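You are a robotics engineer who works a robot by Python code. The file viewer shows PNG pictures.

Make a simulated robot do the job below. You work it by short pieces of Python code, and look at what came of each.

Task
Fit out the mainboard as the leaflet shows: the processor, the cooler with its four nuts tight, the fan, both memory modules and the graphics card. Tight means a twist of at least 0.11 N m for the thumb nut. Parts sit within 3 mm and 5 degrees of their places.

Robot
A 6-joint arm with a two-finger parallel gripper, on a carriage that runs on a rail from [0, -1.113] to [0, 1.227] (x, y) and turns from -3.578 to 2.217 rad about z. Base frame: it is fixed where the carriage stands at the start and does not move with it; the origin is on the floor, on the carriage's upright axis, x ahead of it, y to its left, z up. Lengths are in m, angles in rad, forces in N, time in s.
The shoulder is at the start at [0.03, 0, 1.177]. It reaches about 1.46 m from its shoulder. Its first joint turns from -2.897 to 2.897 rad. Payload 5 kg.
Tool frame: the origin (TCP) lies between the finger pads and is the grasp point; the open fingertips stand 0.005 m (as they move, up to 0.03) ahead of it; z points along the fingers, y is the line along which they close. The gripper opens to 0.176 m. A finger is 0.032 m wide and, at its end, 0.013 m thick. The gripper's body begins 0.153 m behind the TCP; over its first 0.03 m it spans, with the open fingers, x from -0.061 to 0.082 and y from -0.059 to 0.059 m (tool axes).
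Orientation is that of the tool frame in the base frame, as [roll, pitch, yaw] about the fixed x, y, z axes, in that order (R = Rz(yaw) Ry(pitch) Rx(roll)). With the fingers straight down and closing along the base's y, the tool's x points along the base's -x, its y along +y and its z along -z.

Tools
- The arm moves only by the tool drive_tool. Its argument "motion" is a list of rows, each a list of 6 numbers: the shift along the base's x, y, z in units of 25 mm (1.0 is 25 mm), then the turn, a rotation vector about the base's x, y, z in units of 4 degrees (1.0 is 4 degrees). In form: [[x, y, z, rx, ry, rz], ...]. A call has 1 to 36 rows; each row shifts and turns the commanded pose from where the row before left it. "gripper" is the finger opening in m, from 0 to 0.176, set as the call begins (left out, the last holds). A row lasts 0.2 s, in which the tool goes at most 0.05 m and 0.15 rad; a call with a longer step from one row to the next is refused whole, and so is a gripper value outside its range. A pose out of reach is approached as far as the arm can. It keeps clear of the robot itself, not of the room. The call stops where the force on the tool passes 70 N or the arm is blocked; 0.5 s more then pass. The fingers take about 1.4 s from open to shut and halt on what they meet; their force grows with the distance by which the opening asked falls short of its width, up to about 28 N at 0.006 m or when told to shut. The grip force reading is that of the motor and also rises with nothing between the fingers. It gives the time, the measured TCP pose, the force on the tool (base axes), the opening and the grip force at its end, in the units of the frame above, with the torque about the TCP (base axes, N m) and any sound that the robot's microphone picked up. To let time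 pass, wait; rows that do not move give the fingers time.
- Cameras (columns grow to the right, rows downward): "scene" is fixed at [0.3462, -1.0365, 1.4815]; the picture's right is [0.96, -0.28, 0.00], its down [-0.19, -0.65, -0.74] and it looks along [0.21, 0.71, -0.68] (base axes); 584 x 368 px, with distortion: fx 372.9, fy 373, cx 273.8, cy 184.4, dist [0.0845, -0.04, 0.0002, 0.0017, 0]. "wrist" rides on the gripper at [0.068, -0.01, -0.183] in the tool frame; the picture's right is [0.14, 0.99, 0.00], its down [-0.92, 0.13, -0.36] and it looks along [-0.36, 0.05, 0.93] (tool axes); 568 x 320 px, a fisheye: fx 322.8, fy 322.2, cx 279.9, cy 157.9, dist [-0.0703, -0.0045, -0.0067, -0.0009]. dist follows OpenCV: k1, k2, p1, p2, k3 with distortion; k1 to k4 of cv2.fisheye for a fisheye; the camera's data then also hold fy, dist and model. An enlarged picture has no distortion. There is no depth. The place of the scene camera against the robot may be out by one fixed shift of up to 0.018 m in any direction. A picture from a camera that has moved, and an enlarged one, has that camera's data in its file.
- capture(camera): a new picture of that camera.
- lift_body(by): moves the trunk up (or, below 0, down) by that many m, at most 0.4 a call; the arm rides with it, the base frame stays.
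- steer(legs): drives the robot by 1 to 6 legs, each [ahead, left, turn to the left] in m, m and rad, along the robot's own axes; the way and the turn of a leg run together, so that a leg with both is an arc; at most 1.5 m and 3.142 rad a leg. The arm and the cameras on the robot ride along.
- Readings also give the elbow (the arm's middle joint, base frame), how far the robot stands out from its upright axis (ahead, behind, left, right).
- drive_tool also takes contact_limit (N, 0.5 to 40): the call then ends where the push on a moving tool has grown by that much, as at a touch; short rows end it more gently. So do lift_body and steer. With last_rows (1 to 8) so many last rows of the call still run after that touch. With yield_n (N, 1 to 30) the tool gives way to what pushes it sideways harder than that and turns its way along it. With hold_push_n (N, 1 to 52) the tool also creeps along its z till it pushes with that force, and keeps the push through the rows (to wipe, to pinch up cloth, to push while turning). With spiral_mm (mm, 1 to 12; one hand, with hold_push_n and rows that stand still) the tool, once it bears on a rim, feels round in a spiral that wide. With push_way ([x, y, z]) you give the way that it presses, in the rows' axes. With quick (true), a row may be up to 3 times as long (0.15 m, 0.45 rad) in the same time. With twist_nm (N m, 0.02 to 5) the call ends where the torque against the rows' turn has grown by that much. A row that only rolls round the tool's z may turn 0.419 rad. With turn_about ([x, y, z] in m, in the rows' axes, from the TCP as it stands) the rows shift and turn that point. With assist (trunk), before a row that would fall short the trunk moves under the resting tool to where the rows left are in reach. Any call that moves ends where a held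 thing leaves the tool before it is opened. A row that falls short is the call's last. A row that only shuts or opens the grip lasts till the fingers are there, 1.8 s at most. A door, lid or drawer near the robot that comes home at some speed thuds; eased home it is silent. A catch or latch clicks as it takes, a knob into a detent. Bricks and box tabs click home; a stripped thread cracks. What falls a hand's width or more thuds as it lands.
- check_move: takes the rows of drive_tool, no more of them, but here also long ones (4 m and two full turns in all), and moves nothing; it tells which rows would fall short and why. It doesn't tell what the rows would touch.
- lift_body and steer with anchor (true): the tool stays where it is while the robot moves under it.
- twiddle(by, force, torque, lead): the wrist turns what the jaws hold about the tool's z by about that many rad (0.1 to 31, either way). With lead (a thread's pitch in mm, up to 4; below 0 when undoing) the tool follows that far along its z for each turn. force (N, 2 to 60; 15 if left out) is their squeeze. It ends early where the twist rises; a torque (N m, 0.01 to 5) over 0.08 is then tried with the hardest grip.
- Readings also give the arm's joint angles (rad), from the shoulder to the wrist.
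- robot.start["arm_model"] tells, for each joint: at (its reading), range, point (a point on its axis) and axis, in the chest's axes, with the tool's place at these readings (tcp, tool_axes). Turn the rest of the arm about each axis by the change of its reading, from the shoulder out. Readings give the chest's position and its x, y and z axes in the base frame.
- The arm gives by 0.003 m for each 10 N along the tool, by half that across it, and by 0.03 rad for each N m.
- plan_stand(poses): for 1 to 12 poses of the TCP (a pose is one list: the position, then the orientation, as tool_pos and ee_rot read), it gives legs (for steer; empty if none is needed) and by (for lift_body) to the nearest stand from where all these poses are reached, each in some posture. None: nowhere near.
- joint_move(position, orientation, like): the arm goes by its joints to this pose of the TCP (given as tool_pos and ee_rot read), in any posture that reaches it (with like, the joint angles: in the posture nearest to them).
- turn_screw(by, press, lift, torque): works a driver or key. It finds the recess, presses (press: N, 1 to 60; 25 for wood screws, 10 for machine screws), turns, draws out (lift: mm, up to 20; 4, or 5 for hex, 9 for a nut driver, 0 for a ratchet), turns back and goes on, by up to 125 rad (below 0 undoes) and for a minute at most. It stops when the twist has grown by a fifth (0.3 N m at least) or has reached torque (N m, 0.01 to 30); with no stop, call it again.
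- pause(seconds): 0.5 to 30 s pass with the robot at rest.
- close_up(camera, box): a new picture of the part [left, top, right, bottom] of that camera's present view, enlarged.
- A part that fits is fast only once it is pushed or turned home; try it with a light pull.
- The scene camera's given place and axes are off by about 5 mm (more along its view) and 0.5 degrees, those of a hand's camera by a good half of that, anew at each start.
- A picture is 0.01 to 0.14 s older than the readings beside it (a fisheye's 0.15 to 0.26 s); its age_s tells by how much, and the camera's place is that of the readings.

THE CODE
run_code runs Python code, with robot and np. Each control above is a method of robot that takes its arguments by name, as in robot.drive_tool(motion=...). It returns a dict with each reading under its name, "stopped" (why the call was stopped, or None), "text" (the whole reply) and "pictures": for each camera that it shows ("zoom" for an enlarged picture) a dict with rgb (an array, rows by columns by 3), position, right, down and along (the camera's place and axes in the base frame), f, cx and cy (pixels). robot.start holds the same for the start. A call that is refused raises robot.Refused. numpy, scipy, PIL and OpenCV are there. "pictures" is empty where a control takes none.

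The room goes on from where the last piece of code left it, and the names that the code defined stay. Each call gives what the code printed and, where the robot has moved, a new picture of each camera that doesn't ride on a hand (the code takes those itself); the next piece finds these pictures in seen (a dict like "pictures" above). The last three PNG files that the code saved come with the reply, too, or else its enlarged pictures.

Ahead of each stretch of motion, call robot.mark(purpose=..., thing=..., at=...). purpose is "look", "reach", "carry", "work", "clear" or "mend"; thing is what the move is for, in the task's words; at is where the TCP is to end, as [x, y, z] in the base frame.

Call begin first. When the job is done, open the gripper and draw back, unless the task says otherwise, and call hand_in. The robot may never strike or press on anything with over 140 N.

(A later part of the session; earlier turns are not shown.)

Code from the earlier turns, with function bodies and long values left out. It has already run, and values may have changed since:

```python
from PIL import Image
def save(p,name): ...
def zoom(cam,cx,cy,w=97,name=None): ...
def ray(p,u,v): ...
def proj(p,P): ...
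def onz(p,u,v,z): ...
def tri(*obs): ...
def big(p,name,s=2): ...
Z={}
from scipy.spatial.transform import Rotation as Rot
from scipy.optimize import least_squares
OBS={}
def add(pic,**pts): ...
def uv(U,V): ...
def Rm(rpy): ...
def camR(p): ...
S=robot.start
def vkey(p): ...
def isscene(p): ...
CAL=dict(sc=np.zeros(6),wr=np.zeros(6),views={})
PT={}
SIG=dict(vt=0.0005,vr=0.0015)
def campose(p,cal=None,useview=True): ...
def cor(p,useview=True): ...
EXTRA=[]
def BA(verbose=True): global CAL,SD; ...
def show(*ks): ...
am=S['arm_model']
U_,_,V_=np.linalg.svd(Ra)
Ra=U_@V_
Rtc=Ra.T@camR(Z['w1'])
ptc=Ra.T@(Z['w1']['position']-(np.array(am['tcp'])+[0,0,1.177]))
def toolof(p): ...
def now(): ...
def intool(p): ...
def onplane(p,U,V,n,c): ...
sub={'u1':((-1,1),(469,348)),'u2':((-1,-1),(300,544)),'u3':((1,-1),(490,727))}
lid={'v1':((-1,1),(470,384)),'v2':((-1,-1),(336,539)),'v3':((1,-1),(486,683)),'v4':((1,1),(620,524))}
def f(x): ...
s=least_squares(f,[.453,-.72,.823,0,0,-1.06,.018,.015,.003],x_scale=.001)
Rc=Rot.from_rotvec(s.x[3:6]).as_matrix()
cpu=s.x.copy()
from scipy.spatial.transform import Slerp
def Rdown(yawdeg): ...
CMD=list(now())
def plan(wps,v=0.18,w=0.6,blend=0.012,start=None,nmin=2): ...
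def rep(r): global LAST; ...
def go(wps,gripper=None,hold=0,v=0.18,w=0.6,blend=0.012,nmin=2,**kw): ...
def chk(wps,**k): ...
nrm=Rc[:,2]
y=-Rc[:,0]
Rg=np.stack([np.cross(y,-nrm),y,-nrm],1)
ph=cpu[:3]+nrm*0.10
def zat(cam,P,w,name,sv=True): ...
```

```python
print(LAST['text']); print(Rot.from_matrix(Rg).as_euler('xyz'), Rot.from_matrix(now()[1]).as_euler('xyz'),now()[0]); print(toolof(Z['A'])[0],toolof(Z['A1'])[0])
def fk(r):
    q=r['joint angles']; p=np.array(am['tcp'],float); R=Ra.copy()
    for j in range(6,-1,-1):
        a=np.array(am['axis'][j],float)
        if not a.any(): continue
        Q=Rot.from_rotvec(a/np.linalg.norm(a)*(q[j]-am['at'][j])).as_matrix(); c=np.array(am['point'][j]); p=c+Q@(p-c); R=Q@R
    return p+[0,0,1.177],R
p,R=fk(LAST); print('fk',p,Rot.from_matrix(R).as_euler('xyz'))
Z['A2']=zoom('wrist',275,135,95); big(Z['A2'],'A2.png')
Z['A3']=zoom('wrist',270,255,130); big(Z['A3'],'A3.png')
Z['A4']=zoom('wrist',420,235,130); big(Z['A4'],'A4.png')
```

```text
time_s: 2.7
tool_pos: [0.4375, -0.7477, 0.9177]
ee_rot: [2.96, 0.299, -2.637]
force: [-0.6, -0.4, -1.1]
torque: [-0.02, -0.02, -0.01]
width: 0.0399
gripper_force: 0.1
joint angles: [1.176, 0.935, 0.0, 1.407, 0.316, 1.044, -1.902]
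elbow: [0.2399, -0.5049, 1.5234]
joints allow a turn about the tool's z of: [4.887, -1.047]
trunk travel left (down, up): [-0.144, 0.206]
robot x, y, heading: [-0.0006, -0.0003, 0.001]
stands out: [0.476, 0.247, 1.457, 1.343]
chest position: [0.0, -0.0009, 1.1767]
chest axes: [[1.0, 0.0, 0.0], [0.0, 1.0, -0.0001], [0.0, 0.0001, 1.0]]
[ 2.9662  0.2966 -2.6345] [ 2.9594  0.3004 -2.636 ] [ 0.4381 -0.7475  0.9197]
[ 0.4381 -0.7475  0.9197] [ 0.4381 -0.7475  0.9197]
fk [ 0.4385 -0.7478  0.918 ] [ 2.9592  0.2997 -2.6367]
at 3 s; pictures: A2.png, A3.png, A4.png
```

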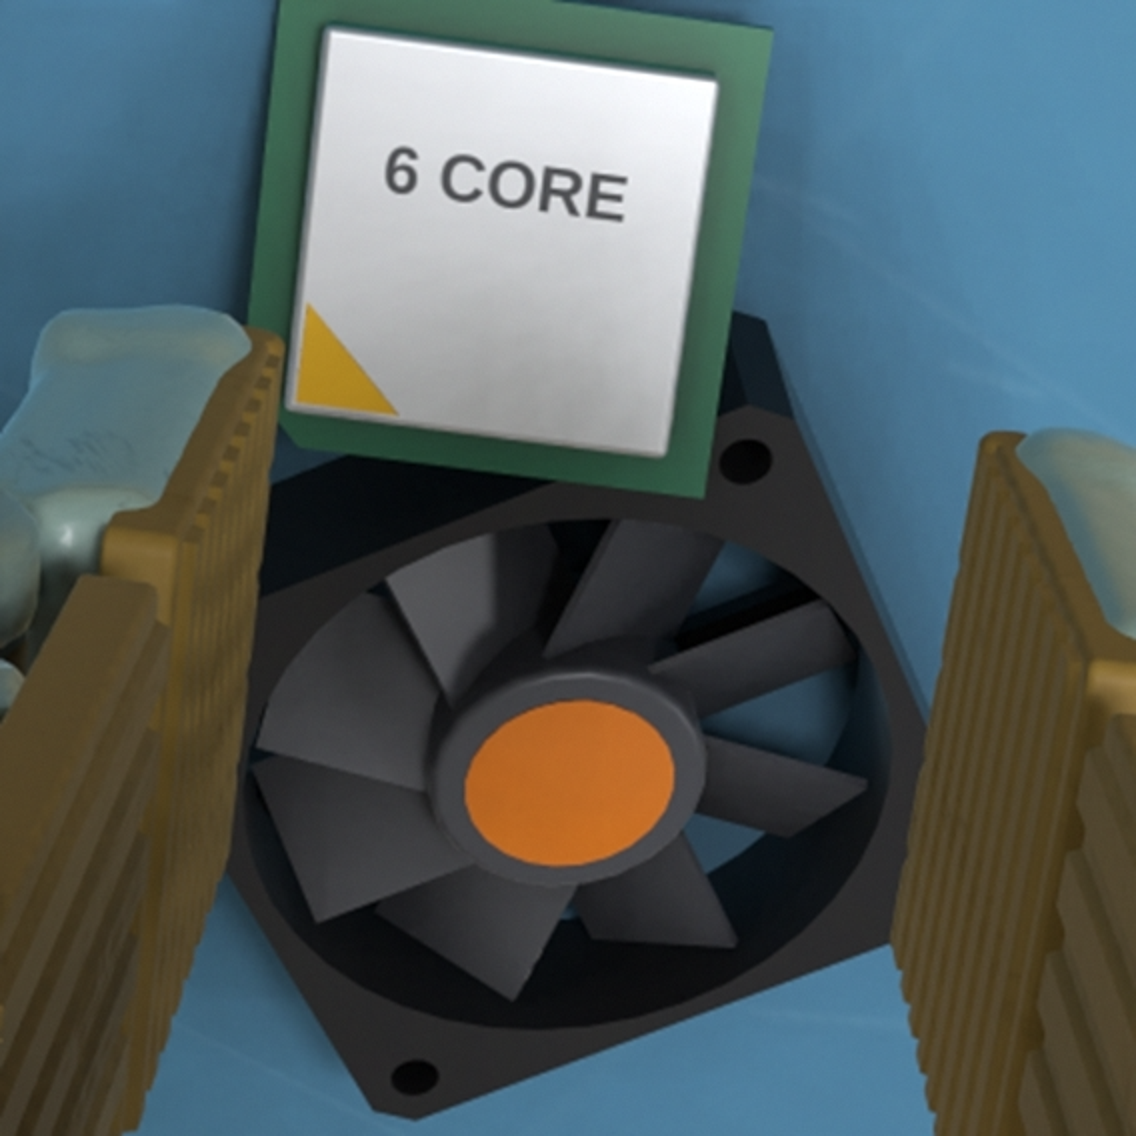

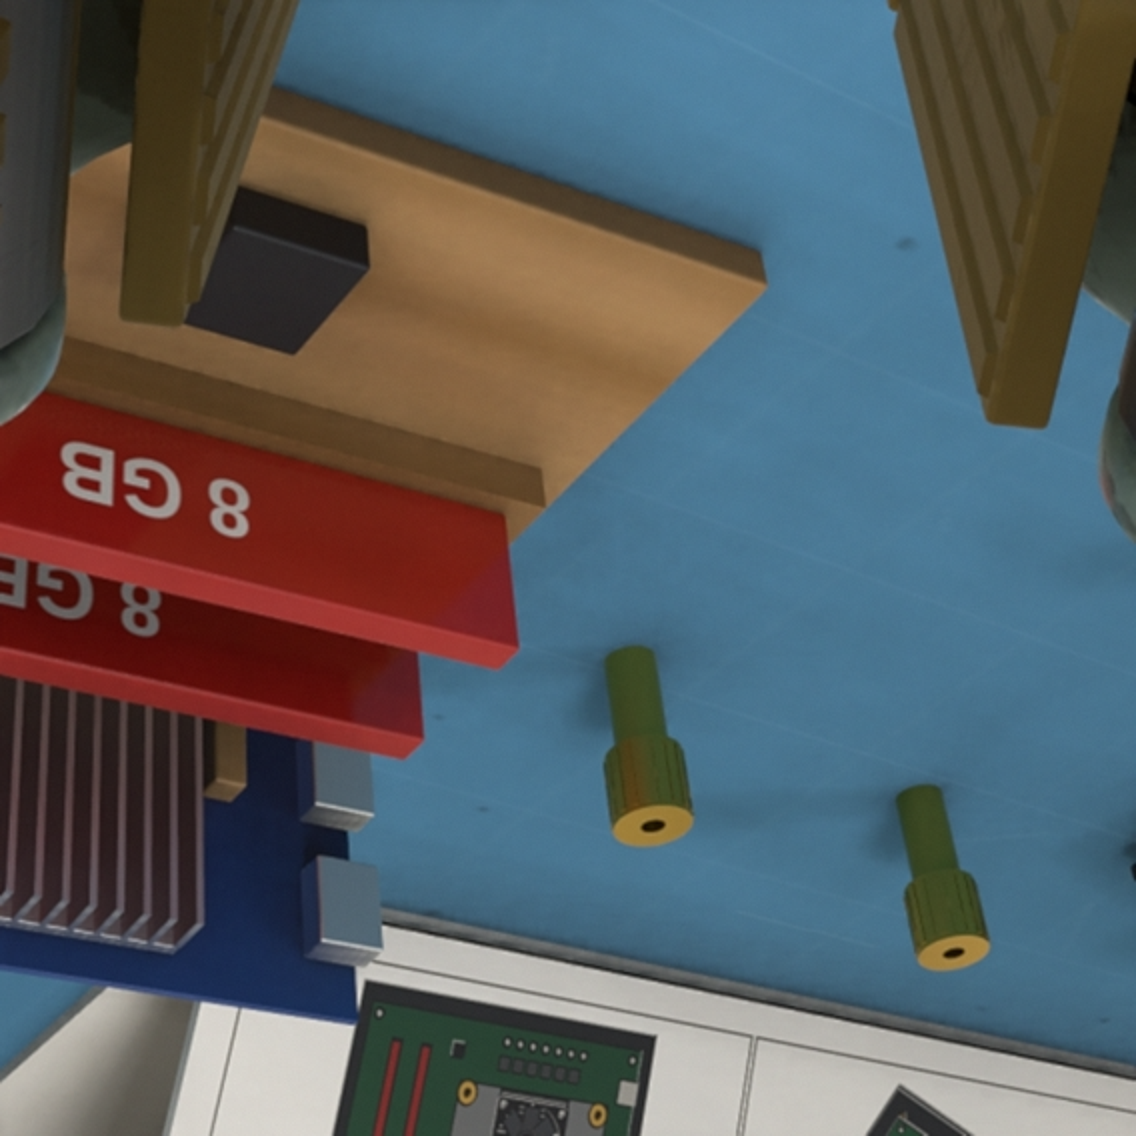

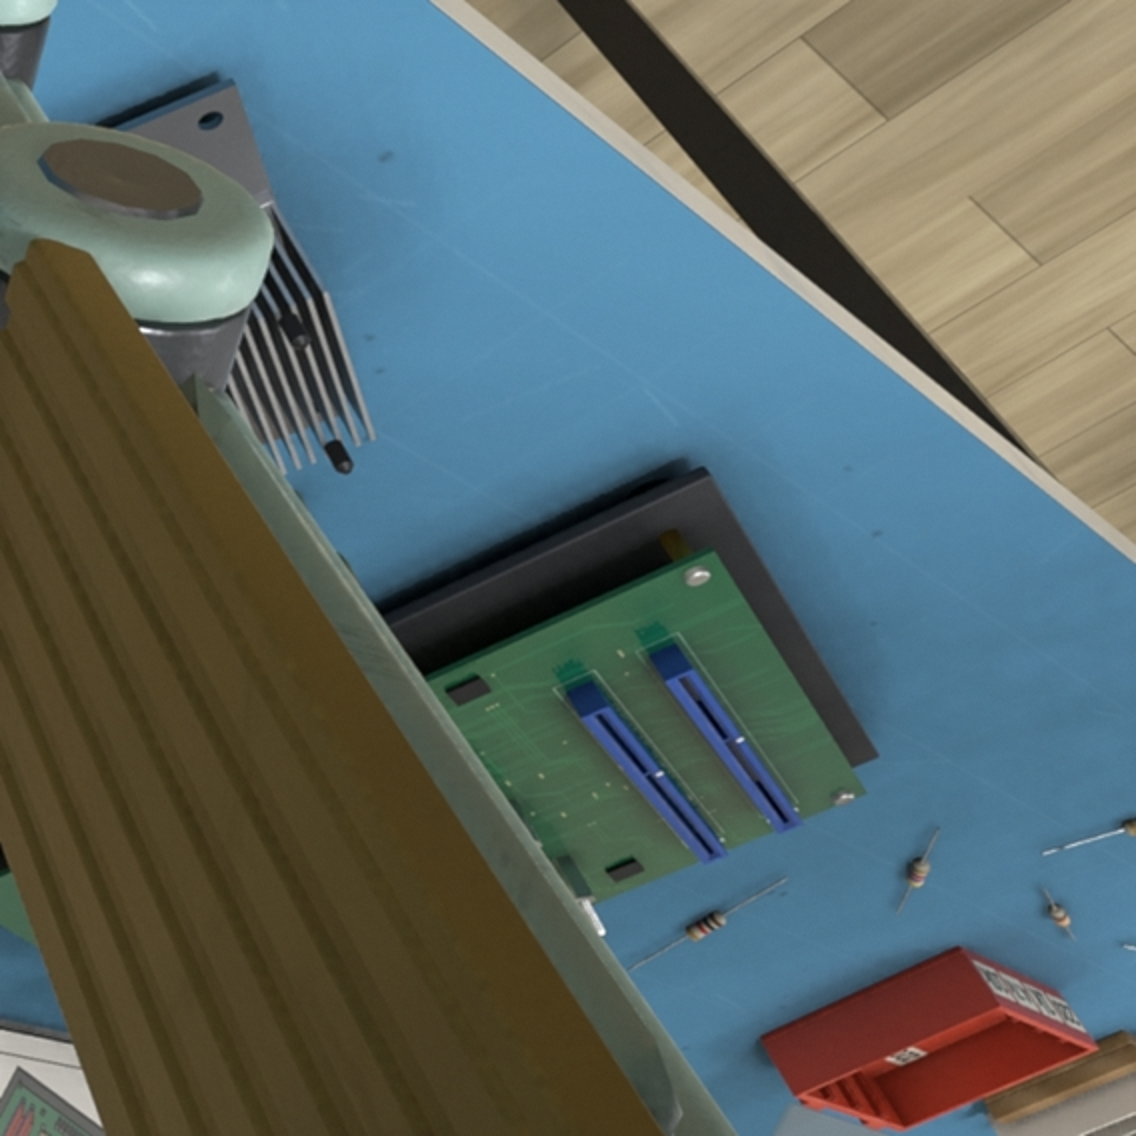

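```python
LOG=[dict(cam=toolof(Z['w1']),read=(np.array(S['tool_pos']),Rm(S['ee_rot'])),fk=fk(S),cmd=toolof(Z['w1'])),dict(cam=now(),read=(np.array(LAST['tool_pos']),Rm(LAST['ee_rot'])),fk=fk(LAST),cmd=tuple(CMD))]
SIG.update(vt=0.001,vr=0.001)
add('A1',u3=(348,268),u2=(647,308),u1=(606,595),f1=(630,572),f3=(428,948),fh=(523,768),tr1=(364,476),tr2=(357,537),tr3=(418,543),v3=(375,308),v2=(614,339),v1=(583,569),v4=(351,540))
add('A2',u2=(773,29),u1=(704,498),f1=(745,460),f3=(415,1077),fh=(570,783),tr1=(308,302),tr2=(297,404),tr3=(400,415))
add('p1',u3=(490,727),tr1=(573,485),tr2=(615,523),tr3=(579,567),v1=(470,384),v2=(336,539),v3=(486,683),v4=(620,524))
add('p5',u1=(540,71),u2=(234,424),tr1=(729,318),tr2=(804,387),tr3=(738,466),f1=(491,76),f4=(1085,207))
add('A3',n4=(653,826),n3=(953,953),t1=(767,284),s9=(906,243),ra4=(518,647),rb4=(424,738))
add('A4',h1=(210,120),c1=(236,85),s1=(386,157),s2=(369,338),s3=(379,371),ft1=(327,293),ft4=(374,440),scr2=(697,577),wa=(740,740),wb=(659,773))
add('b2',scr2=(318,644),wa=(392,319),wb=(514,316))
for k in ['pd1','pd2','pd3','pd4']: OBS.pop(k); PT.pop(k)
BA(); show('u1','u2','u3','tr1','tr2','tr3','v1','v2','v3','v4','f1','f2','f3','f4','s1','n1','h1','h2','h3','k1','k2','k3')
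d=lambda a,b: round(1e3*np.linalg.norm(PT[a]-PT[b]),2)
print(d('u1','u2'),d('u2','u3'),d('f1','f2'),d('f2','f3'),d('h1','h2'),d('h2','h3'),d('ra1','ra4'))
for q in [(283,340),(243,735)]: print(onplane(intool('A2'),*q,[0,1,0],-0.020))
for q in [(980,441),(891,930)]: print(onplane(intool('A2'),*q,[0,1,0],0.020))
for q in [(283,340),(980,441)]: print(onplane(intool('A2'),*q,[1,0,0],0.016))
```

```text
rms 6.472012072577336 
sc [-0.0113 -0.0105  0.0062 -0.0037 -0.0034  0.0063] [0.0032 0.0036 0.0039 0.0017 0.0019 0.0033] 
wr [-0.0019  0.0019  0.0004 -0.0043 -0.0029  0.0021] [0.0028 0.0022 0.0027 0.0017 0.0019 0.0034]
view [ 0.3145 -0.5242  1.2354] [ 0.0006 -0.0003  0.0004 -0.0006 -0.     -0.0006]
view [ 0.3561 -0.8426  1.0697] [-0.0005  0.0004 -0.0005  0.0006  0.0001  0.0007]
  outlier A2 tr1 [2.8 4.7]
  outlier A2 tr3 [-5.6 -4.2]
  outlier p1 tr1 [ 1.1 78.1]
  outlier p1 tr3 [ -0.3 -80.4]
  outlier p5 tr1 [ -0.1 140.7]
  outlier p5 tr3 [  -0.8 -145.1]
u1 [ 0.4655 -0.6978  0.822 ] [0.0024 0.0022 0.0032]
u2 [ 0.4344 -0.715   0.8109] [0.0025 0.0022 0.0032]
u3 [ 0.4535 -0.7468  0.8063] [0.0025 0.0023 0.0035]
tr1 [ 0.4703 -0.7329  0.8195] [0.0024 0.0022 0.0032]
tr2 [ 0.4781 -0.7284  0.8191] [0.0024 0.0022 0.0032]
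tr3 [ 0.475  -0.721   0.8176] [0.0024 0.0022 0.0033]
v1 [ 0.4636 -0.7037  0.8232] [0.0025 0.0023 0.0034]
v2 [ 0.4392 -0.717   0.8137] [0.0025 0.0024 0.0036]
v3 [ 0.4541 -0.7427  0.8112] [0.0025 0.0023 0.0034]
v4 [ 0.4785 -0.7291  0.8199] [0.0024 0.0023 0.0033]
f1 [ 0.4619 -0.6959  0.8196] [0.0024 0.0022 0.0032]
f2 [ 0.4865 -0.6528  0.8196] [0.0024 0.0021 0.0032]
f3 [ 0.5296 -0.6772  0.8196] [0.0023 0.0021 0.0032]
f4 [ 0.505  -0.7204  0.8196] [0.0023 0.0022 0.0032]
s1 [ 0.4397 -0.4874  0.8048] [0.0025 0.0022 0.0033]
n1 [ 0.5302 -0.4014  0.8386] [0.0024 0.0025 0.0032]
h1 [ 0.4523 -0.5387  0.8114] [0.0025 0.0022 0.0032]
h2 [ 0.503  -0.5615  0.8115] [0.0023 0.0021 0.0032]
h3 [ 0.5484 -0.4603  0.8115] [0.0023 0.0023 0.0032]
k1 [ 0.6093 -0.2382  0.8326] [0.0025 0.0032 0.0033]
k2 [ 0.6537 -0.2489  0.8326] [0.0025 0.0032 0.0033]
k3 [ 0.6641 -0.2053  0.8326] [0.0026 0.0034 0.0033]
37.21 37.37 49.62 49.52 55.51 110.92 131.08
[ 0.0127 -0.02    0.0257]
[-0.0115 -0.02    0.0276]
[0.011  0.02   0.0305]
[-0.0204  0.02    0.032 ]
[ 0.016  -0.0193  0.0128]
[0.016  0.0174 0.0111]
at 3 s; pictures: none, as the robot has not moved
```

```python
for p in ['p1','p5']: OBS['tr1'][p],OBS['tr3'][p]=OBS['tr3'][p],OBS['tr1'][p]
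Z['A5']=zoom('wrist',276,142,80); big(Z['A5'],'A5.png')
Z['A6']=zoom('wrist',268,108,60); big(Z['A6'],'A6.png')
print(Z['A5']['f'],Z['A6']['f'])
```

```text
2118.9 2118.9
at 3 s; pictures: A5.png, A6.png
```

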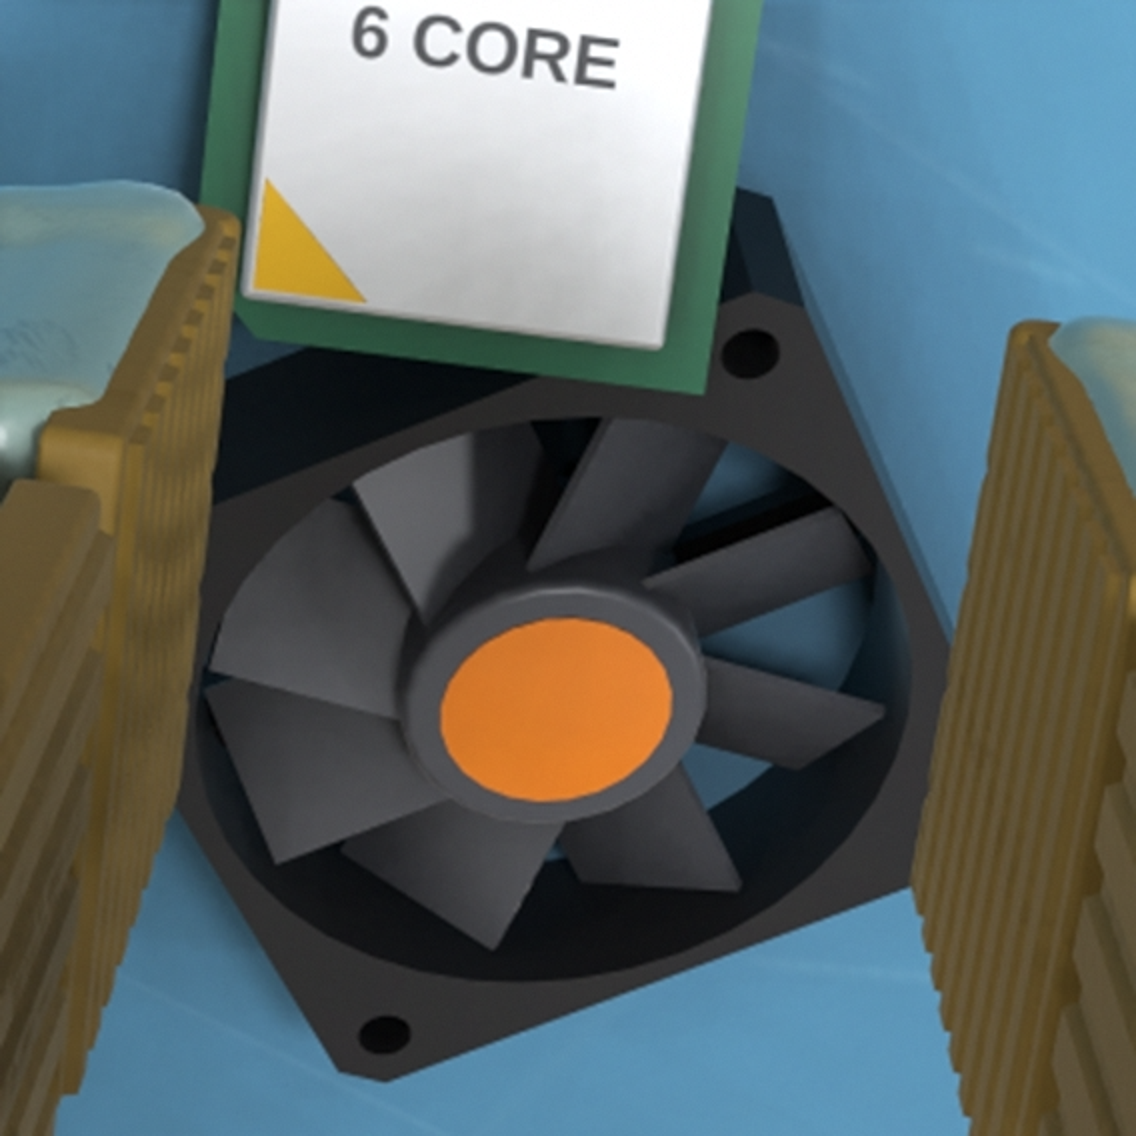

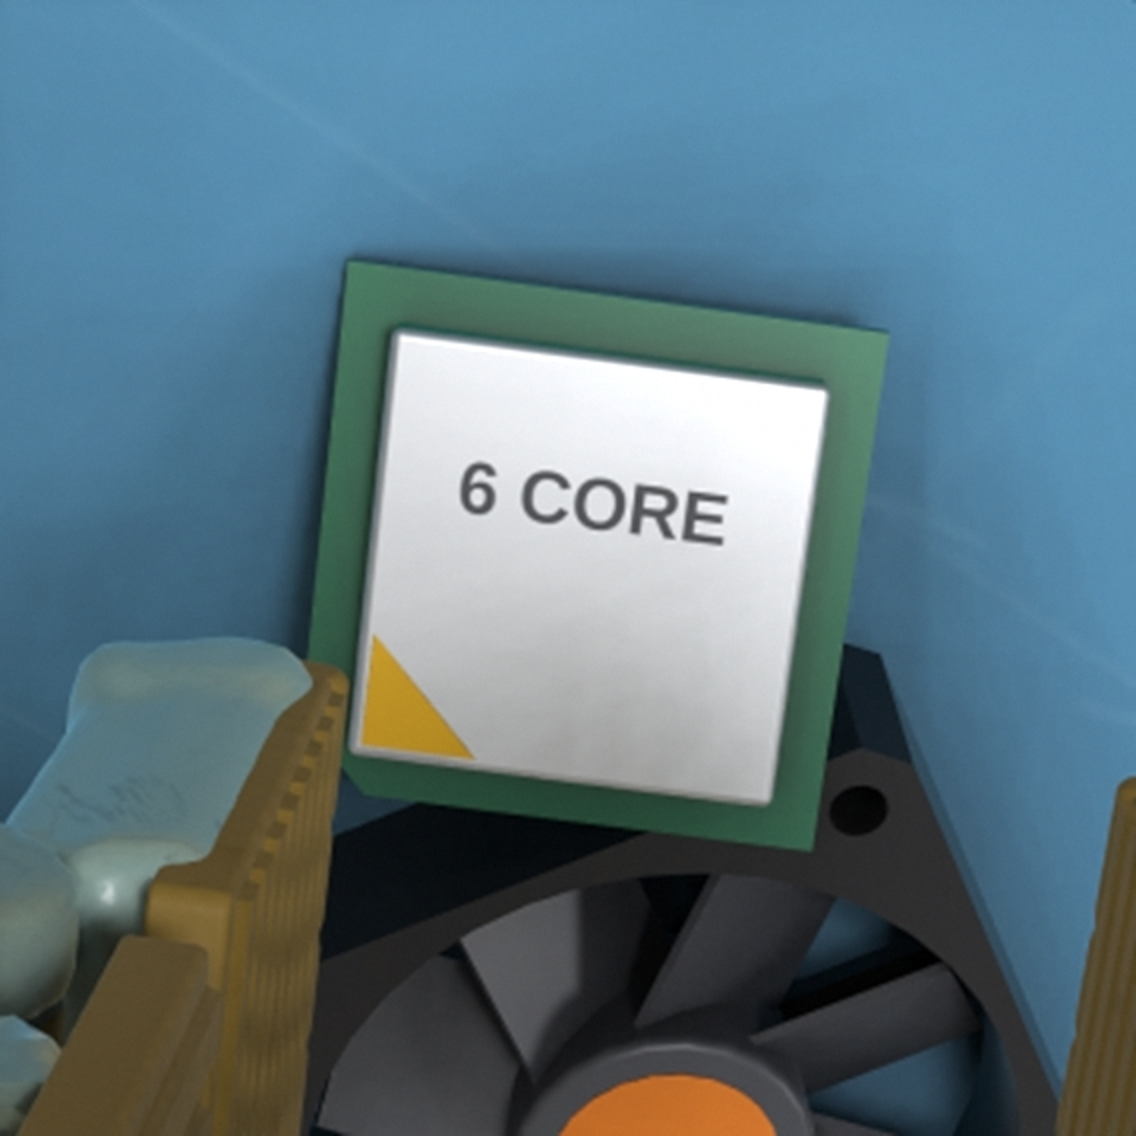

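```python
add('A6',u3=(347,261),u2=(890,332),u1=(812,852),f1=(859,810),tr1=(374,633),tr2=(361,746),tr3=(476,759))
for k in ['tr1','tr2','tr3']: OBS[k].pop('A1')
def tipspts(cal,pic,qs,zt):
    q=dict(Z[pic]); R=Rot.from_rotvec(cal['wr'][3:]).as_matrix()@Rtc; q['position']=ptc+cal['wr'][:3]; q['right'],q['down'],q['along']=R.T
    return np.array([onplane(q,*a,[0,0,1],zt) for a in qs])
TQ=[(240,216),(180,783),(1010,327),(911,884)]
def ex_f(cal,X):
    T=tipspts(cal,'A5',TQ,0.029)
    return np.array([(T[0,1]+T[2,1])/.0003,(T[1,1]+T[3,1])/.0003,(T[0,0]+T[1,0])/.0015,(T[2,0]+T[3,0])/.0005,(T[0,0]-T[2,0])/.0003,(T[2,1]-T[0,1]-.0403)/.0005])
EXTRA[:]=[ex_f]
BA(); print(tipspts(CAL,'A5',TQ,0.029)); show('u1','u2','u3','tr1','tr2','tr3','s1')
ex=PT['u3']-PT['u2']; ey=PT['u1']-PT['u2']; cc=(PT['u1']+PT['u3'])/2
def ortho(ex,ey):
    M=np.stack([ex/np.linalg.norm(ex),ey/np.linalg.norm(ey),np.cross(ex,ey)/np.linalg.norm(np.cross(ex,ey))],1); U,_,V=np.linalg.svd(M); return U@V
Rc=ortho(ex,ey); print(cc,Rc,np.degrees(np.arccos(Rc[2,2])),d('u1','u2'),d('u2','u3'))
for k in ['tr1','tr2','tr3','v1','v2','v3','v4']: print(k,1e3*Rc.T@(PT[k]-cc))
def toolBA(pic):
    t,R=toolof(Z[pic]); v=CAL['views'].get(vkey(Z[pic]),np.zeros(6)); return t+v[:3],Rot.from_rotvec(v[3:]).as_matrix()@R
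t,R=toolBA('A6'); print('in tool',R.T@(cc-t),R.T@Rc)
```

```text
rms 0.3017061675517555 
sc [-0.0143 -0.0138  0.0081 -0.0037 -0.0035  0.0084] [0.0019 0.0022 0.0031 0.0017 0.0019 0.0027] 
wr [ 0.0021  0.002   0.     -0.0044 -0.0025 -0.    ] [0.0008 0.0004 0.0019 0.0016 0.0019 0.0027]
view [ 0.3145 -0.5242  1.2354] [ 0.0006 -0.0003  0.0004 -0.0007 -0.0001 -0.0006]
view [ 0.3561 -0.8426  1.0697] [-0.0004  0.0004 -0.0004  0.0007  0.0003  0.0006]
[[ 0.016  -0.02    0.029 ]
 [-0.0153 -0.0199  0.029 ]
 [ 0.0157  0.02    0.029 ]
 [-0.0158  0.02    0.029 ]]
u1 [ 0.4626 -0.6985  0.8195] [0.0011 0.0009 0.0018]
u2 [ 0.4314 -0.7159  0.8083] [0.001  0.001  0.0018]
u3 [ 0.4507 -0.7479  0.8036] [0.0011 0.0011 0.0021]
tr1 [ 0.4687 -0.7331  0.8139] [0.0011 0.001  0.0019]
tr2 [ 0.4754 -0.7294  0.8166] [0.0011 0.001  0.0019]
tr3 [ 0.4712 -0.7225  0.8174] [0.0011 0.001  0.0019]
s1 [ 0.4363 -0.4868  0.8021] [0.001  0.0011 0.0019]
[ 0.4567 -0.7232  0.8116] [[ 0.5145  0.8348 -0.1959]
 [-0.8484  0.4626 -0.2572]
 [-0.1241  0.2986  0.9463]] 18.86462258972439 37.5 37.62
tr1 [14.2493  6.1583  2.3314]
tr2 [14.2708 14.2434  2.7269]
tr3 [ 6.1574 14.2269  2.5031]
v1 [-14.9257  14.7944   2.928 ]
v2 [-14.9033 -14.7311   2.0308]
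v3 [ 14.9967 -14.9256   3.4679]
v4 [14.9414 14.5293  3.4747]
in tool [ 0.0049 -0.0087  0.1115] [[-0.0003 -1.      0.0026]
 [-0.9986  0.0005  0.0526]
 [-0.0526 -0.0026 -0.9986]]
at 3 s; pictures: none, as the robot has not moved
```

```python
def cpumodel(h): 
    return dict(u1=[-18.75,18.75,0],u2=[-18.75,-18.75,0],u3=[18.75,-18.75,0],tr1=[14.25,6.15,h],tr2=[14.25,14.25,h],tr3=[6.15,14.25,h])
def f(x):
    R=Rot.from_rotvec(x[3:6]).as_matrix(); o=[]
    for k,m in cpumodel(x[6]*1e3).items():
        for p,q in OBS[k].items(): o+=list(proj(cor(p),x[:3]+R@np.array(m)*1e-3)[0]-uv(*q))
    return o
s=least_squares(f,np.r_[cc,Rot.from_matrix(Rc).as_rotvec(),.003],x_scale=.001,loss='soft_l1',f_scale=0.5); print(s.x,np.round(s.fun,1)); Rc=Rot.from_rotvec(s.x[3:6]).as_matrix(); cc=s.x[:3]
print(Rc,np.degrees(np.arccos(Rc[2,2])),np.degrees(np.arctan2(Rc[1,2],Rc[0,2])), np.degrees(np.arctan2(*(PT['f4']-PT['f1'])[1::-1])))
print('u3 over table',(cc+Rc@[.01875,-.01875,0])[2]-PT['s1'][2],'fan h',PT['f1'][2]-PT['s1'][2])
t,R=toolBA('A6'); print('in tool',R.T@(cc-t),Rot.from_matrix(np.stack([np.cross(Rc[:,0],Rc[:,2]),-Rc[:,0],-Rc[:,2]],1)@R.T).as_rotvec(degrees=True))
```

```text
[ 0.4567 -0.7232  0.8115  0.3496 -0.0351 -1.032   0.0026] [ 0.1 -0.1 -0.5  0.  -0.4 -0.2 -0.5  0.   0.  -0.3  0.1 -0.3 -0.   0.3
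 -0.1 -1.2  0.5  0.1 -0.   0.   0.3  0.8 -0.2  0.1  0.6  0.4 -0.   0.2
  0.7  0.  -0.4 -0.4  0.  -0.2  0.  -0.5  0.1  0.2 -0.4 -0.9  0.3 -0.
 -0.1 -0.3  0.5 -0.3 -0.4 -0.1  0.4 -0.3 -0.2 -0.7  0.1  0.1]
[[ 0.5176  0.8338 -0.1918]
 [-0.8449  0.4629 -0.268 ]
 [-0.1347  0.3008  0.9441]] 19.241749489533852 -125.58618384689356 -29.438863941402154
u3 over table 0.0011884353068493114 fan h 0.01492686428290324
in tool [ 0.0049 -0.0087  0.1116] [-1.8364 -1.3433 -0.6624]
at 3 s; pictures: none, as the robot has not moved
```

```python
e=(PT['f4']-PT['f1']); e/=np.linalg.norm(e); out=np.array([e[1],-e[0],0])
E1=PT['f1']+out*.005; E2=PT['f4']+out*.005
for th in [.0012,.0016,.002]:
    def f(x):
        R=Rot.from_rotvec(x[3:6]).as_matrix(); o=[]
        for k,m in cpumodel(x[6]*1e3).items():
            for p,q in OBS[k].items():
                if p!='w1': o+=list(proj(cor(p),x[:3]+R@np.array(m)*1e-3)[0]-uv(*q))
        o+=[((x[:3]+R@[.01875,-.01875,-th])[2]-PT['s1'][2])/.0002]+[((E-x[:3])@R[:,2]+th)/.0002 for E in (E1,E2)]
        return o
    s=least_squares(f,np.r_[cc,Rot.from_matrix(Rc).as_rotvec(),.003],x_scale=.001); R=Rot.from_rotvec(s.x[3:6]).as_matrix(); print(th,s.x,s.cost,R[:,2])
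    for k in ['u1','u2']: print('  ',k,[np.round(2*proj(cor('w1'),s.x[:3]+R@(np.array(cpumodel(0)[k])*1e-3-[0,0,dz]))[0]+.5) for dz in (0,th)],OBS[k]['w1'])
    if th==.0016: cc2,Rc2=s.x[:3].copy(),R
def crop(name,U,V,h,s=6,out='crop.png'):
    im=Image.fromarray(np.asarray(Z[name]['rgb']).astype(np.uint8)); im=im.resize((im.width*2,im.height*2),Image.BICUBIC).crop((U-h,V-h,U+h,V+h)).resize((2*h*s,2*h*s),Image.BICUBIC); im.save(out)
crop('w1',640,330,130,4)
```

```text
0.0012 [ 0.4566 -0.7232  0.8116  0.3479 -0.0024 -1.0242  0.003 ] 4.225334110520993 [-0.1634 -0.2828  0.9452]
   u1 [array([676., 432.]), array([680., 432.])] (678, 433)
   u2 [array([592., 226.]), array([597., 226.])] (597, 229)
0.0016 [ 0.4565 -0.7234  0.8119  0.3466 -0.0038 -1.0242  0.0028] 4.918043758914545 [-0.1639 -0.2811  0.9456]
   u1 [array([674., 432.]), array([681., 432.])] (678, 433)
   u2 [array([591., 226.]), array([597., 226.])] (597, 229)
0.002 [ 0.4564 -0.7235  0.8122  0.3453 -0.0052 -1.0242  0.0025] 6.524606496001926 [-0.1645 -0.2794  0.946 ]
   u1 [array([673., 432.]), array([681., 431.])] (678, 433)
   u2 [array([589., 225.]), array([597., 225.])] (597, 229)
at 3 s; pictures: crop.png
```

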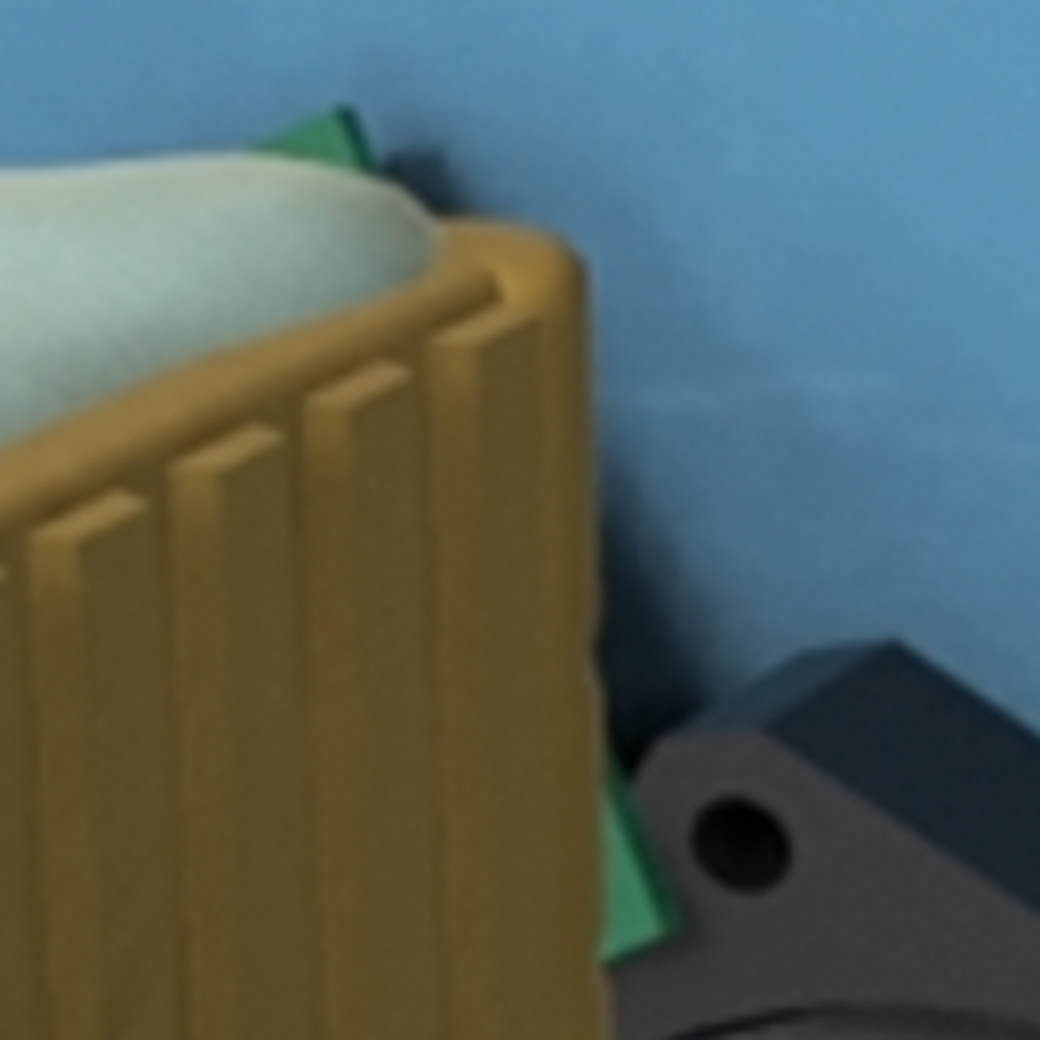

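```python
add('w1',u1=(676.5,433),u2=(593.5,226.5))
cc=np.array([0.4566,-0.7232,0.8116]); Rc=Rot.from_rotvec([0.3479,-0.0024,-1.0242]).as_matrix(); nrm=Rc[:,2]
Rg=np.stack([np.cross(Rc[:,0],Rc[:,2]),-Rc[:,0],-Rc[:,2]],1)
def rebase(t,R):
    "take the present true pose as the origin of the next rows"
    global OFF
    CMD[:]=[np.array(t,float),R]
_rep=rep
def rep(r):
    _rep(r); LOG.append(dict(cam=now(),read=(np.array(r['tool_pos']),Rm(r['ee_rot'])),fk=fk(r),cmd=tuple(CMD),r={k:v for k,v in r.items() if k!='pictures'})); print('    fk',LOG[-1]['fk'][0])
rebase(*toolBA('A6'))
go([(cc+nrm*0.06,Rg),(cc+nrm*0.039,Rg)],gripper=0.035,v=0.08)
zat('wrist',cc,80,'B1');
```

```text
t 4.6 stop None | pos [ 0.4498 -0.7362  0.8465] read [0.45, -0.7369, 0.8461] err mm [-0.41 -2.   -1.94] deg [-0.41  0.04 -0.03] | F [0.3, 0.0, 0.2] T [0.01, -0.04, 0.02] w 0.0343 0.1
    {"joints allow a turn about the tool's z of": [4.887, -1.047]}
    fk [ 0.4506 -0.7368  0.8474]
at 5 s; pictures: scene, B1.png
```

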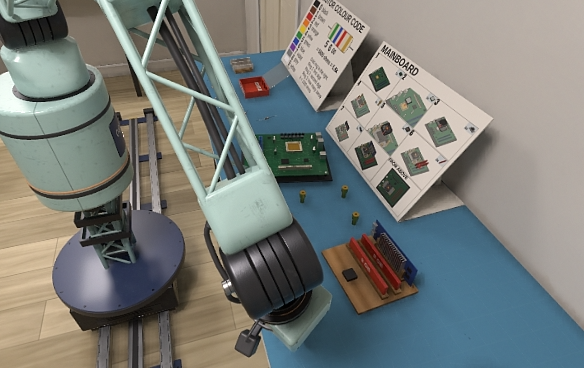

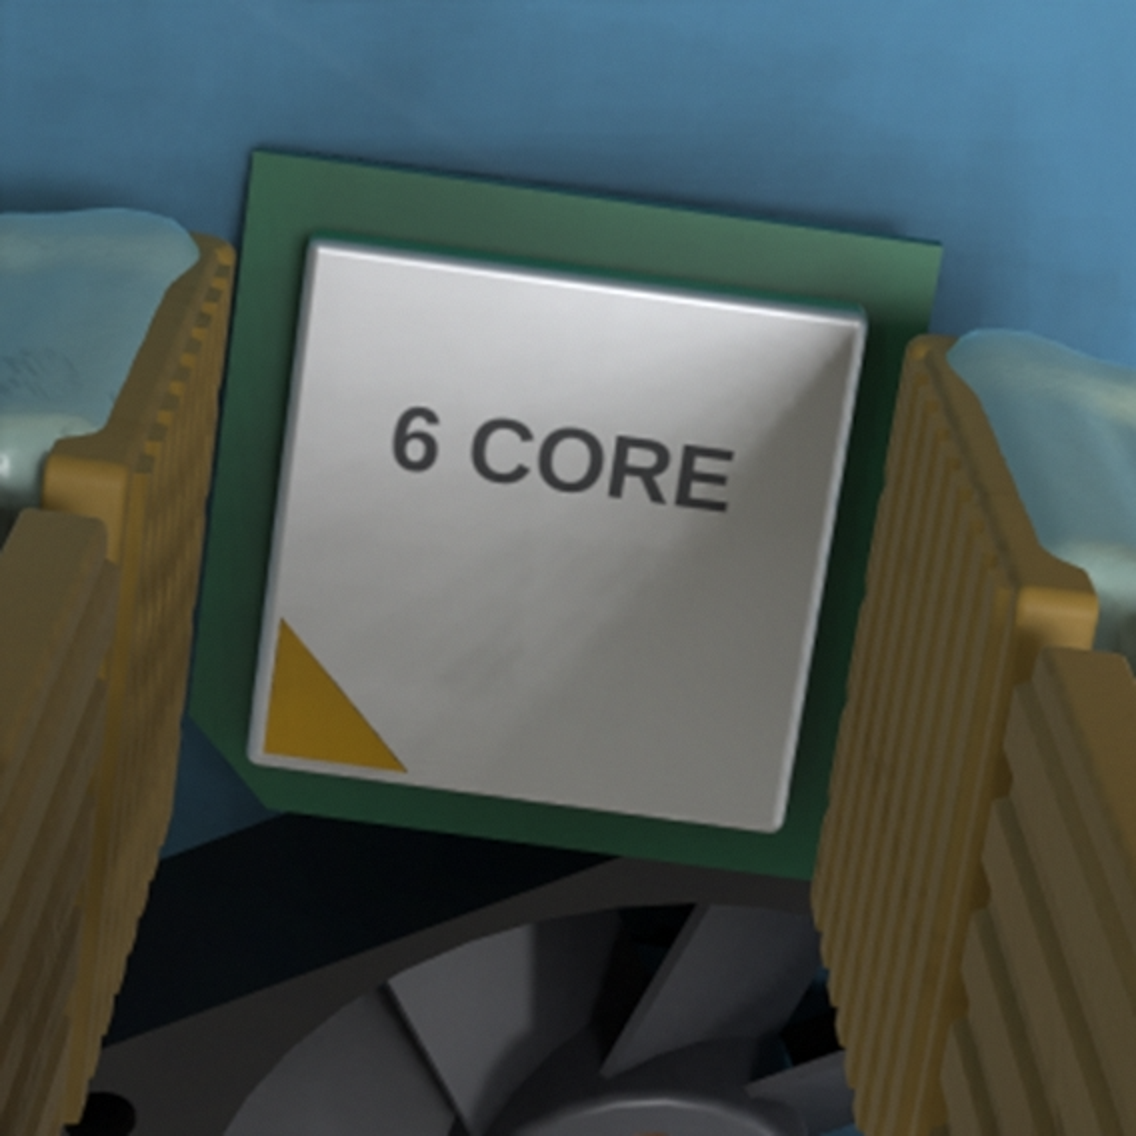

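```python
tA,RA=toolBA('A6'); cA=LOG[1]['cmd']
CMD[:]=[CMD[0]-(tA-cA[0]),CMD[1]@RA.T@cA[1]]
print('raw cmd',CMD[0],now()[0]-CMD[0],Rot.from_matrix(now()[1]@CMD[1].T).as_rotvec(degrees=True))
add('B1',u3=(253,151),u2=(943,243),tr1=(282,617),tr2=(264,753),tr3=(408,772))
BA()
t,R=toolBA('B1'); print(t,'in tool',R.T@(cc-t),Rot.from_matrix(Rg@R.T).as_rotvec(degrees=True))
Rrel=R.T@Rc
def f(x):
    Q=Rot.from_rotvec([0,0,x[3]]).as_matrix()@Rrel
    return np.concatenate([proj(intool('B1'),x[:3]+Q@np.array(m)*1e-3)[0]-uv(*OBS[k]['B1']) for k,m in cpumodel(3).items() if 'B1' in OBS[k]])
s=least_squares(f,[0,0,.04,0],x_scale=.001); print(s.x,s.fun)
print(tipspts(CAL,'B1',[(236,243),(176,800),(906,340),(811,900)],0.0294))
```

```text
raw cmd [ 0.45   -0.7359  0.8468] [-0.0002 -0.0003 -0.0002] [0.0622 0.0475 0.0332]
rms 0.29713159292902425 
sc [-0.015  -0.0155  0.0093 -0.0038 -0.0037  0.0082] [0.0018 0.0019 0.003  0.0017 0.0019 0.0026] 
wr [ 0.0023  0.0019 -0.0005 -0.0047 -0.0025  0.    ] [0.0008 0.0004 0.0018 0.0016 0.0018 0.0026]
view [ 0.3145 -0.5242  1.2354] [ 0.0003  0.0002 -0.0001 -0.0006 -0.0001 -0.0004]
view [ 0.3561 -0.8426  1.0697] [-0.0005 -0.0002 -0.0016  0.0006  0.0002  0.0005]
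view [ 0.3685 -0.8276  0.9992] [ 0.0004  0.0001  0.0016  0.0001  0.     -0.0001]
[ 0.4502 -0.7362  0.8481] in tool [-0.0012  0.0019  0.0392] [ 0.4059 -0.0429  0.04  ]
[-0.0004  0.0012  0.0403 -0.0028] [ 0.1354  0.3893 -0.3198 -0.0321 -0.615  -0.2233  0.3391  0.071   0.4772
 -0.2139]
[[ 0.016  -0.0174  0.0294]
 [-0.015  -0.0173  0.0294]
 [ 0.0156  0.0175  0.0294]
 [-0.0161  0.0176  0.0294]]
at 5 s; pictures: none, as the robot has not moved
```

```python
def steps(ds,**kw):
    "rows from a list of base-frame shifts (m), optionally with a rotation vector (rad)"
    rows=[]
    for d_ in ds:
        d_=np.r_[d_,np.zeros(6-len(d_))]; rows.append(list(map(float,np.r_[d_[:3]/0.025,np.degrees(d_[3:])/4])))
        CMD[:]=[CMD[0]+d_[:3],Rot.from_rotvec(d_[3:]).as_matrix()@CMD[1]]
    r=robot.drive_tool(motion=rows,**kw); rep(r)
    if r['stopped']: CMD[:]=now()
    return r
R=CMD[1]
r=steps([R@[-.0002,.0006,.003],R@[-.0002,.0006,.0035],R@[0,0,.0015],R@[0,0,.0008]]+[R@[0,0,.0004]]*6,contact_limit=2.0)
zat('wrist',cc,80,'C1');
```

```text
t 7.0 stop None | pos [ 0.4511 -0.7302  0.837 ] read [0.4527, -0.73, 0.8356] err mm [-0.48  1.38  0.57] deg [ 0.12 -0.03 -0.02] | F [-0.6, 0.4, -0.8] T [-0.05, 0.03, -0.01] w 0.0345 1.0
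    {"joints allow a turn about the tool's z of": [4.887, -1.047]}
    fk [ 0.4508 -0.7315  0.8363]
at 7 s; pictures: scene, C1.png
```

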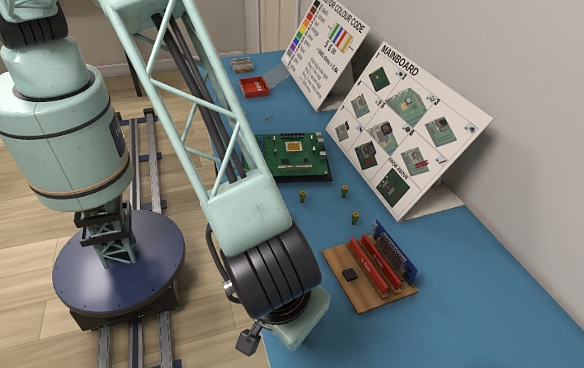

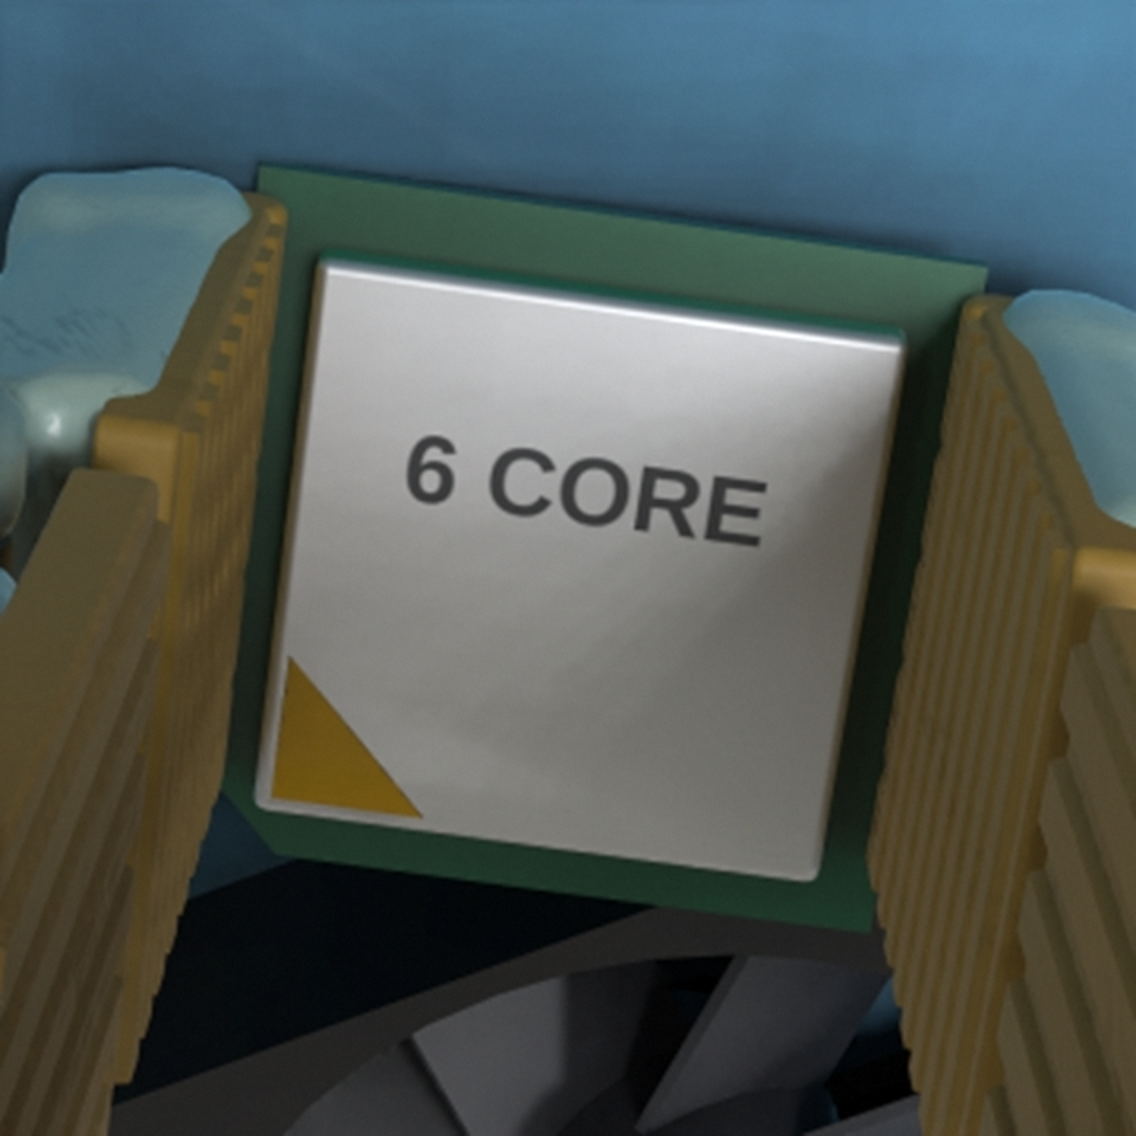

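```python
add('C1',u3=(259,165),u2=(989,267),u1=(868,932),tr1=(289,655),tr2=(272,797),tr3=(424,819))
def cpurel(pic,obs,Rrel,free=False):
    def f(x):
        Q=Rot.from_rotvec([x[4],x[5],x[3]]).as_matrix()@Rrel
        return np.r_[np.concatenate([proj(intool(pic),x[:3]+Q@np.array(m)*1e-3)[0]-uv(*obs[k]) for k,m in cpumodel(3).items() if k in obs]),x[4:]/(0.1 if free else .001)]
    s=least_squares(f,[0,0,.04,0,0,0],x_scale=.001); print(s.x,np.round(s.fun,1)); return s.x
cpurel('C1',{k:OBS[k]['C1'] for k in cpumodel(3)},Rrel);cpurel('C1',{k:OBS[k]['C1'] for k in cpumodel(3)},Rrel,True)
print(tipspts(CAL,'C1',[(289,203),(229,760),(961,300),(866,860)],0.0294))
```

```text
[-0.0007 -0.0004  0.0277  0.0027  0.0001  0.    ] [ 1.   0.4 -0.4  0.   0.5  0.3 -0.2 -0.2 -0.3  0.2 -0.4 -0.8  0.1  0. ]
[-0.0006 -0.0004  0.0275  0.0048  0.0106  0.0014] [ 0.6 -0.1 -0.1 -0.1  0.6  0.3 -0.2  0.1 -0.5  0.4 -0.4 -0.7  0.1  0. ]
[[ 0.016  -0.0175  0.0294]
 [-0.015  -0.0173  0.0294]
 [ 0.0156  0.0175  0.0294]
 [-0.0161  0.0176  0.0294]]
at 7 s; pictures: none, as the robot has not moved
```

```python
cm0=list(CMD)
r=steps([R@[0,0,.0003]]*8,contact_limit=1.5)
print(r['text'])
zat('wrist',cc,80,'D1');
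```

```text
t 8.1 stop stopped in row 3: the force on the tool changed by as much as was asked; the commanded pose now lies on the row's line, as far along as the tool got | pos [ 0.4511 -0.7301  0.8366] read [0.4528, -0.7299, 0.8352] err mm [-0.87  0.86  2.46] deg [ 0.13 -0.03 -0.01] | F [0.6, 0.5, -0.3] T [-0.05, 0.03, -0.04] w 0.0356 1.6
    {"joints allow a turn about the tool's z of": [4.887, -1.047], 'stopped in row 3': "the force on the tool changed by as much as was asked; the commanded pose now lies on the row's line, as far along as the tool got"}
    fk [ 0.4513 -0.7314  0.8364]
time_s: 8.1
tool_pos: [0.4528, -0.7299, 0.8352]
ee_rot: [2.982, 0.287, -2.631]
force: [0.6, 0.5, -0.3]
torque: [-0.05, 0.03, -0.04]
width: 0.0356
gripper_force: 1.6
joint angles: [1.152, 1.0, 0.0, 1.464, 0.342, 0.899, -1.93]
elbow: [0.2591, -0.5196, 1.4896]
joints allow a turn about the tool's z of: [4.887, -1.047]
trunk travel left (down, up): [-0.144, 0.206]
robot x, y, heading: [-0.0006, -0.0003, 0.001]
stands out: [0.49, 0.247, 1.457, 1.343]
chest position: [0.0001, -0.0011, 1.1767]
chest axes: [[1.0, 0.0, 0.0], [0.0, 1.0, 0.0], [0.0, 0.0, 1.0]]
stopped in row 3: the force on the tool changed by as much as was asked; the commanded pose now lies on the row's line, as far along as the tool got
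at 8 s; pictures: scene, D1.png
```

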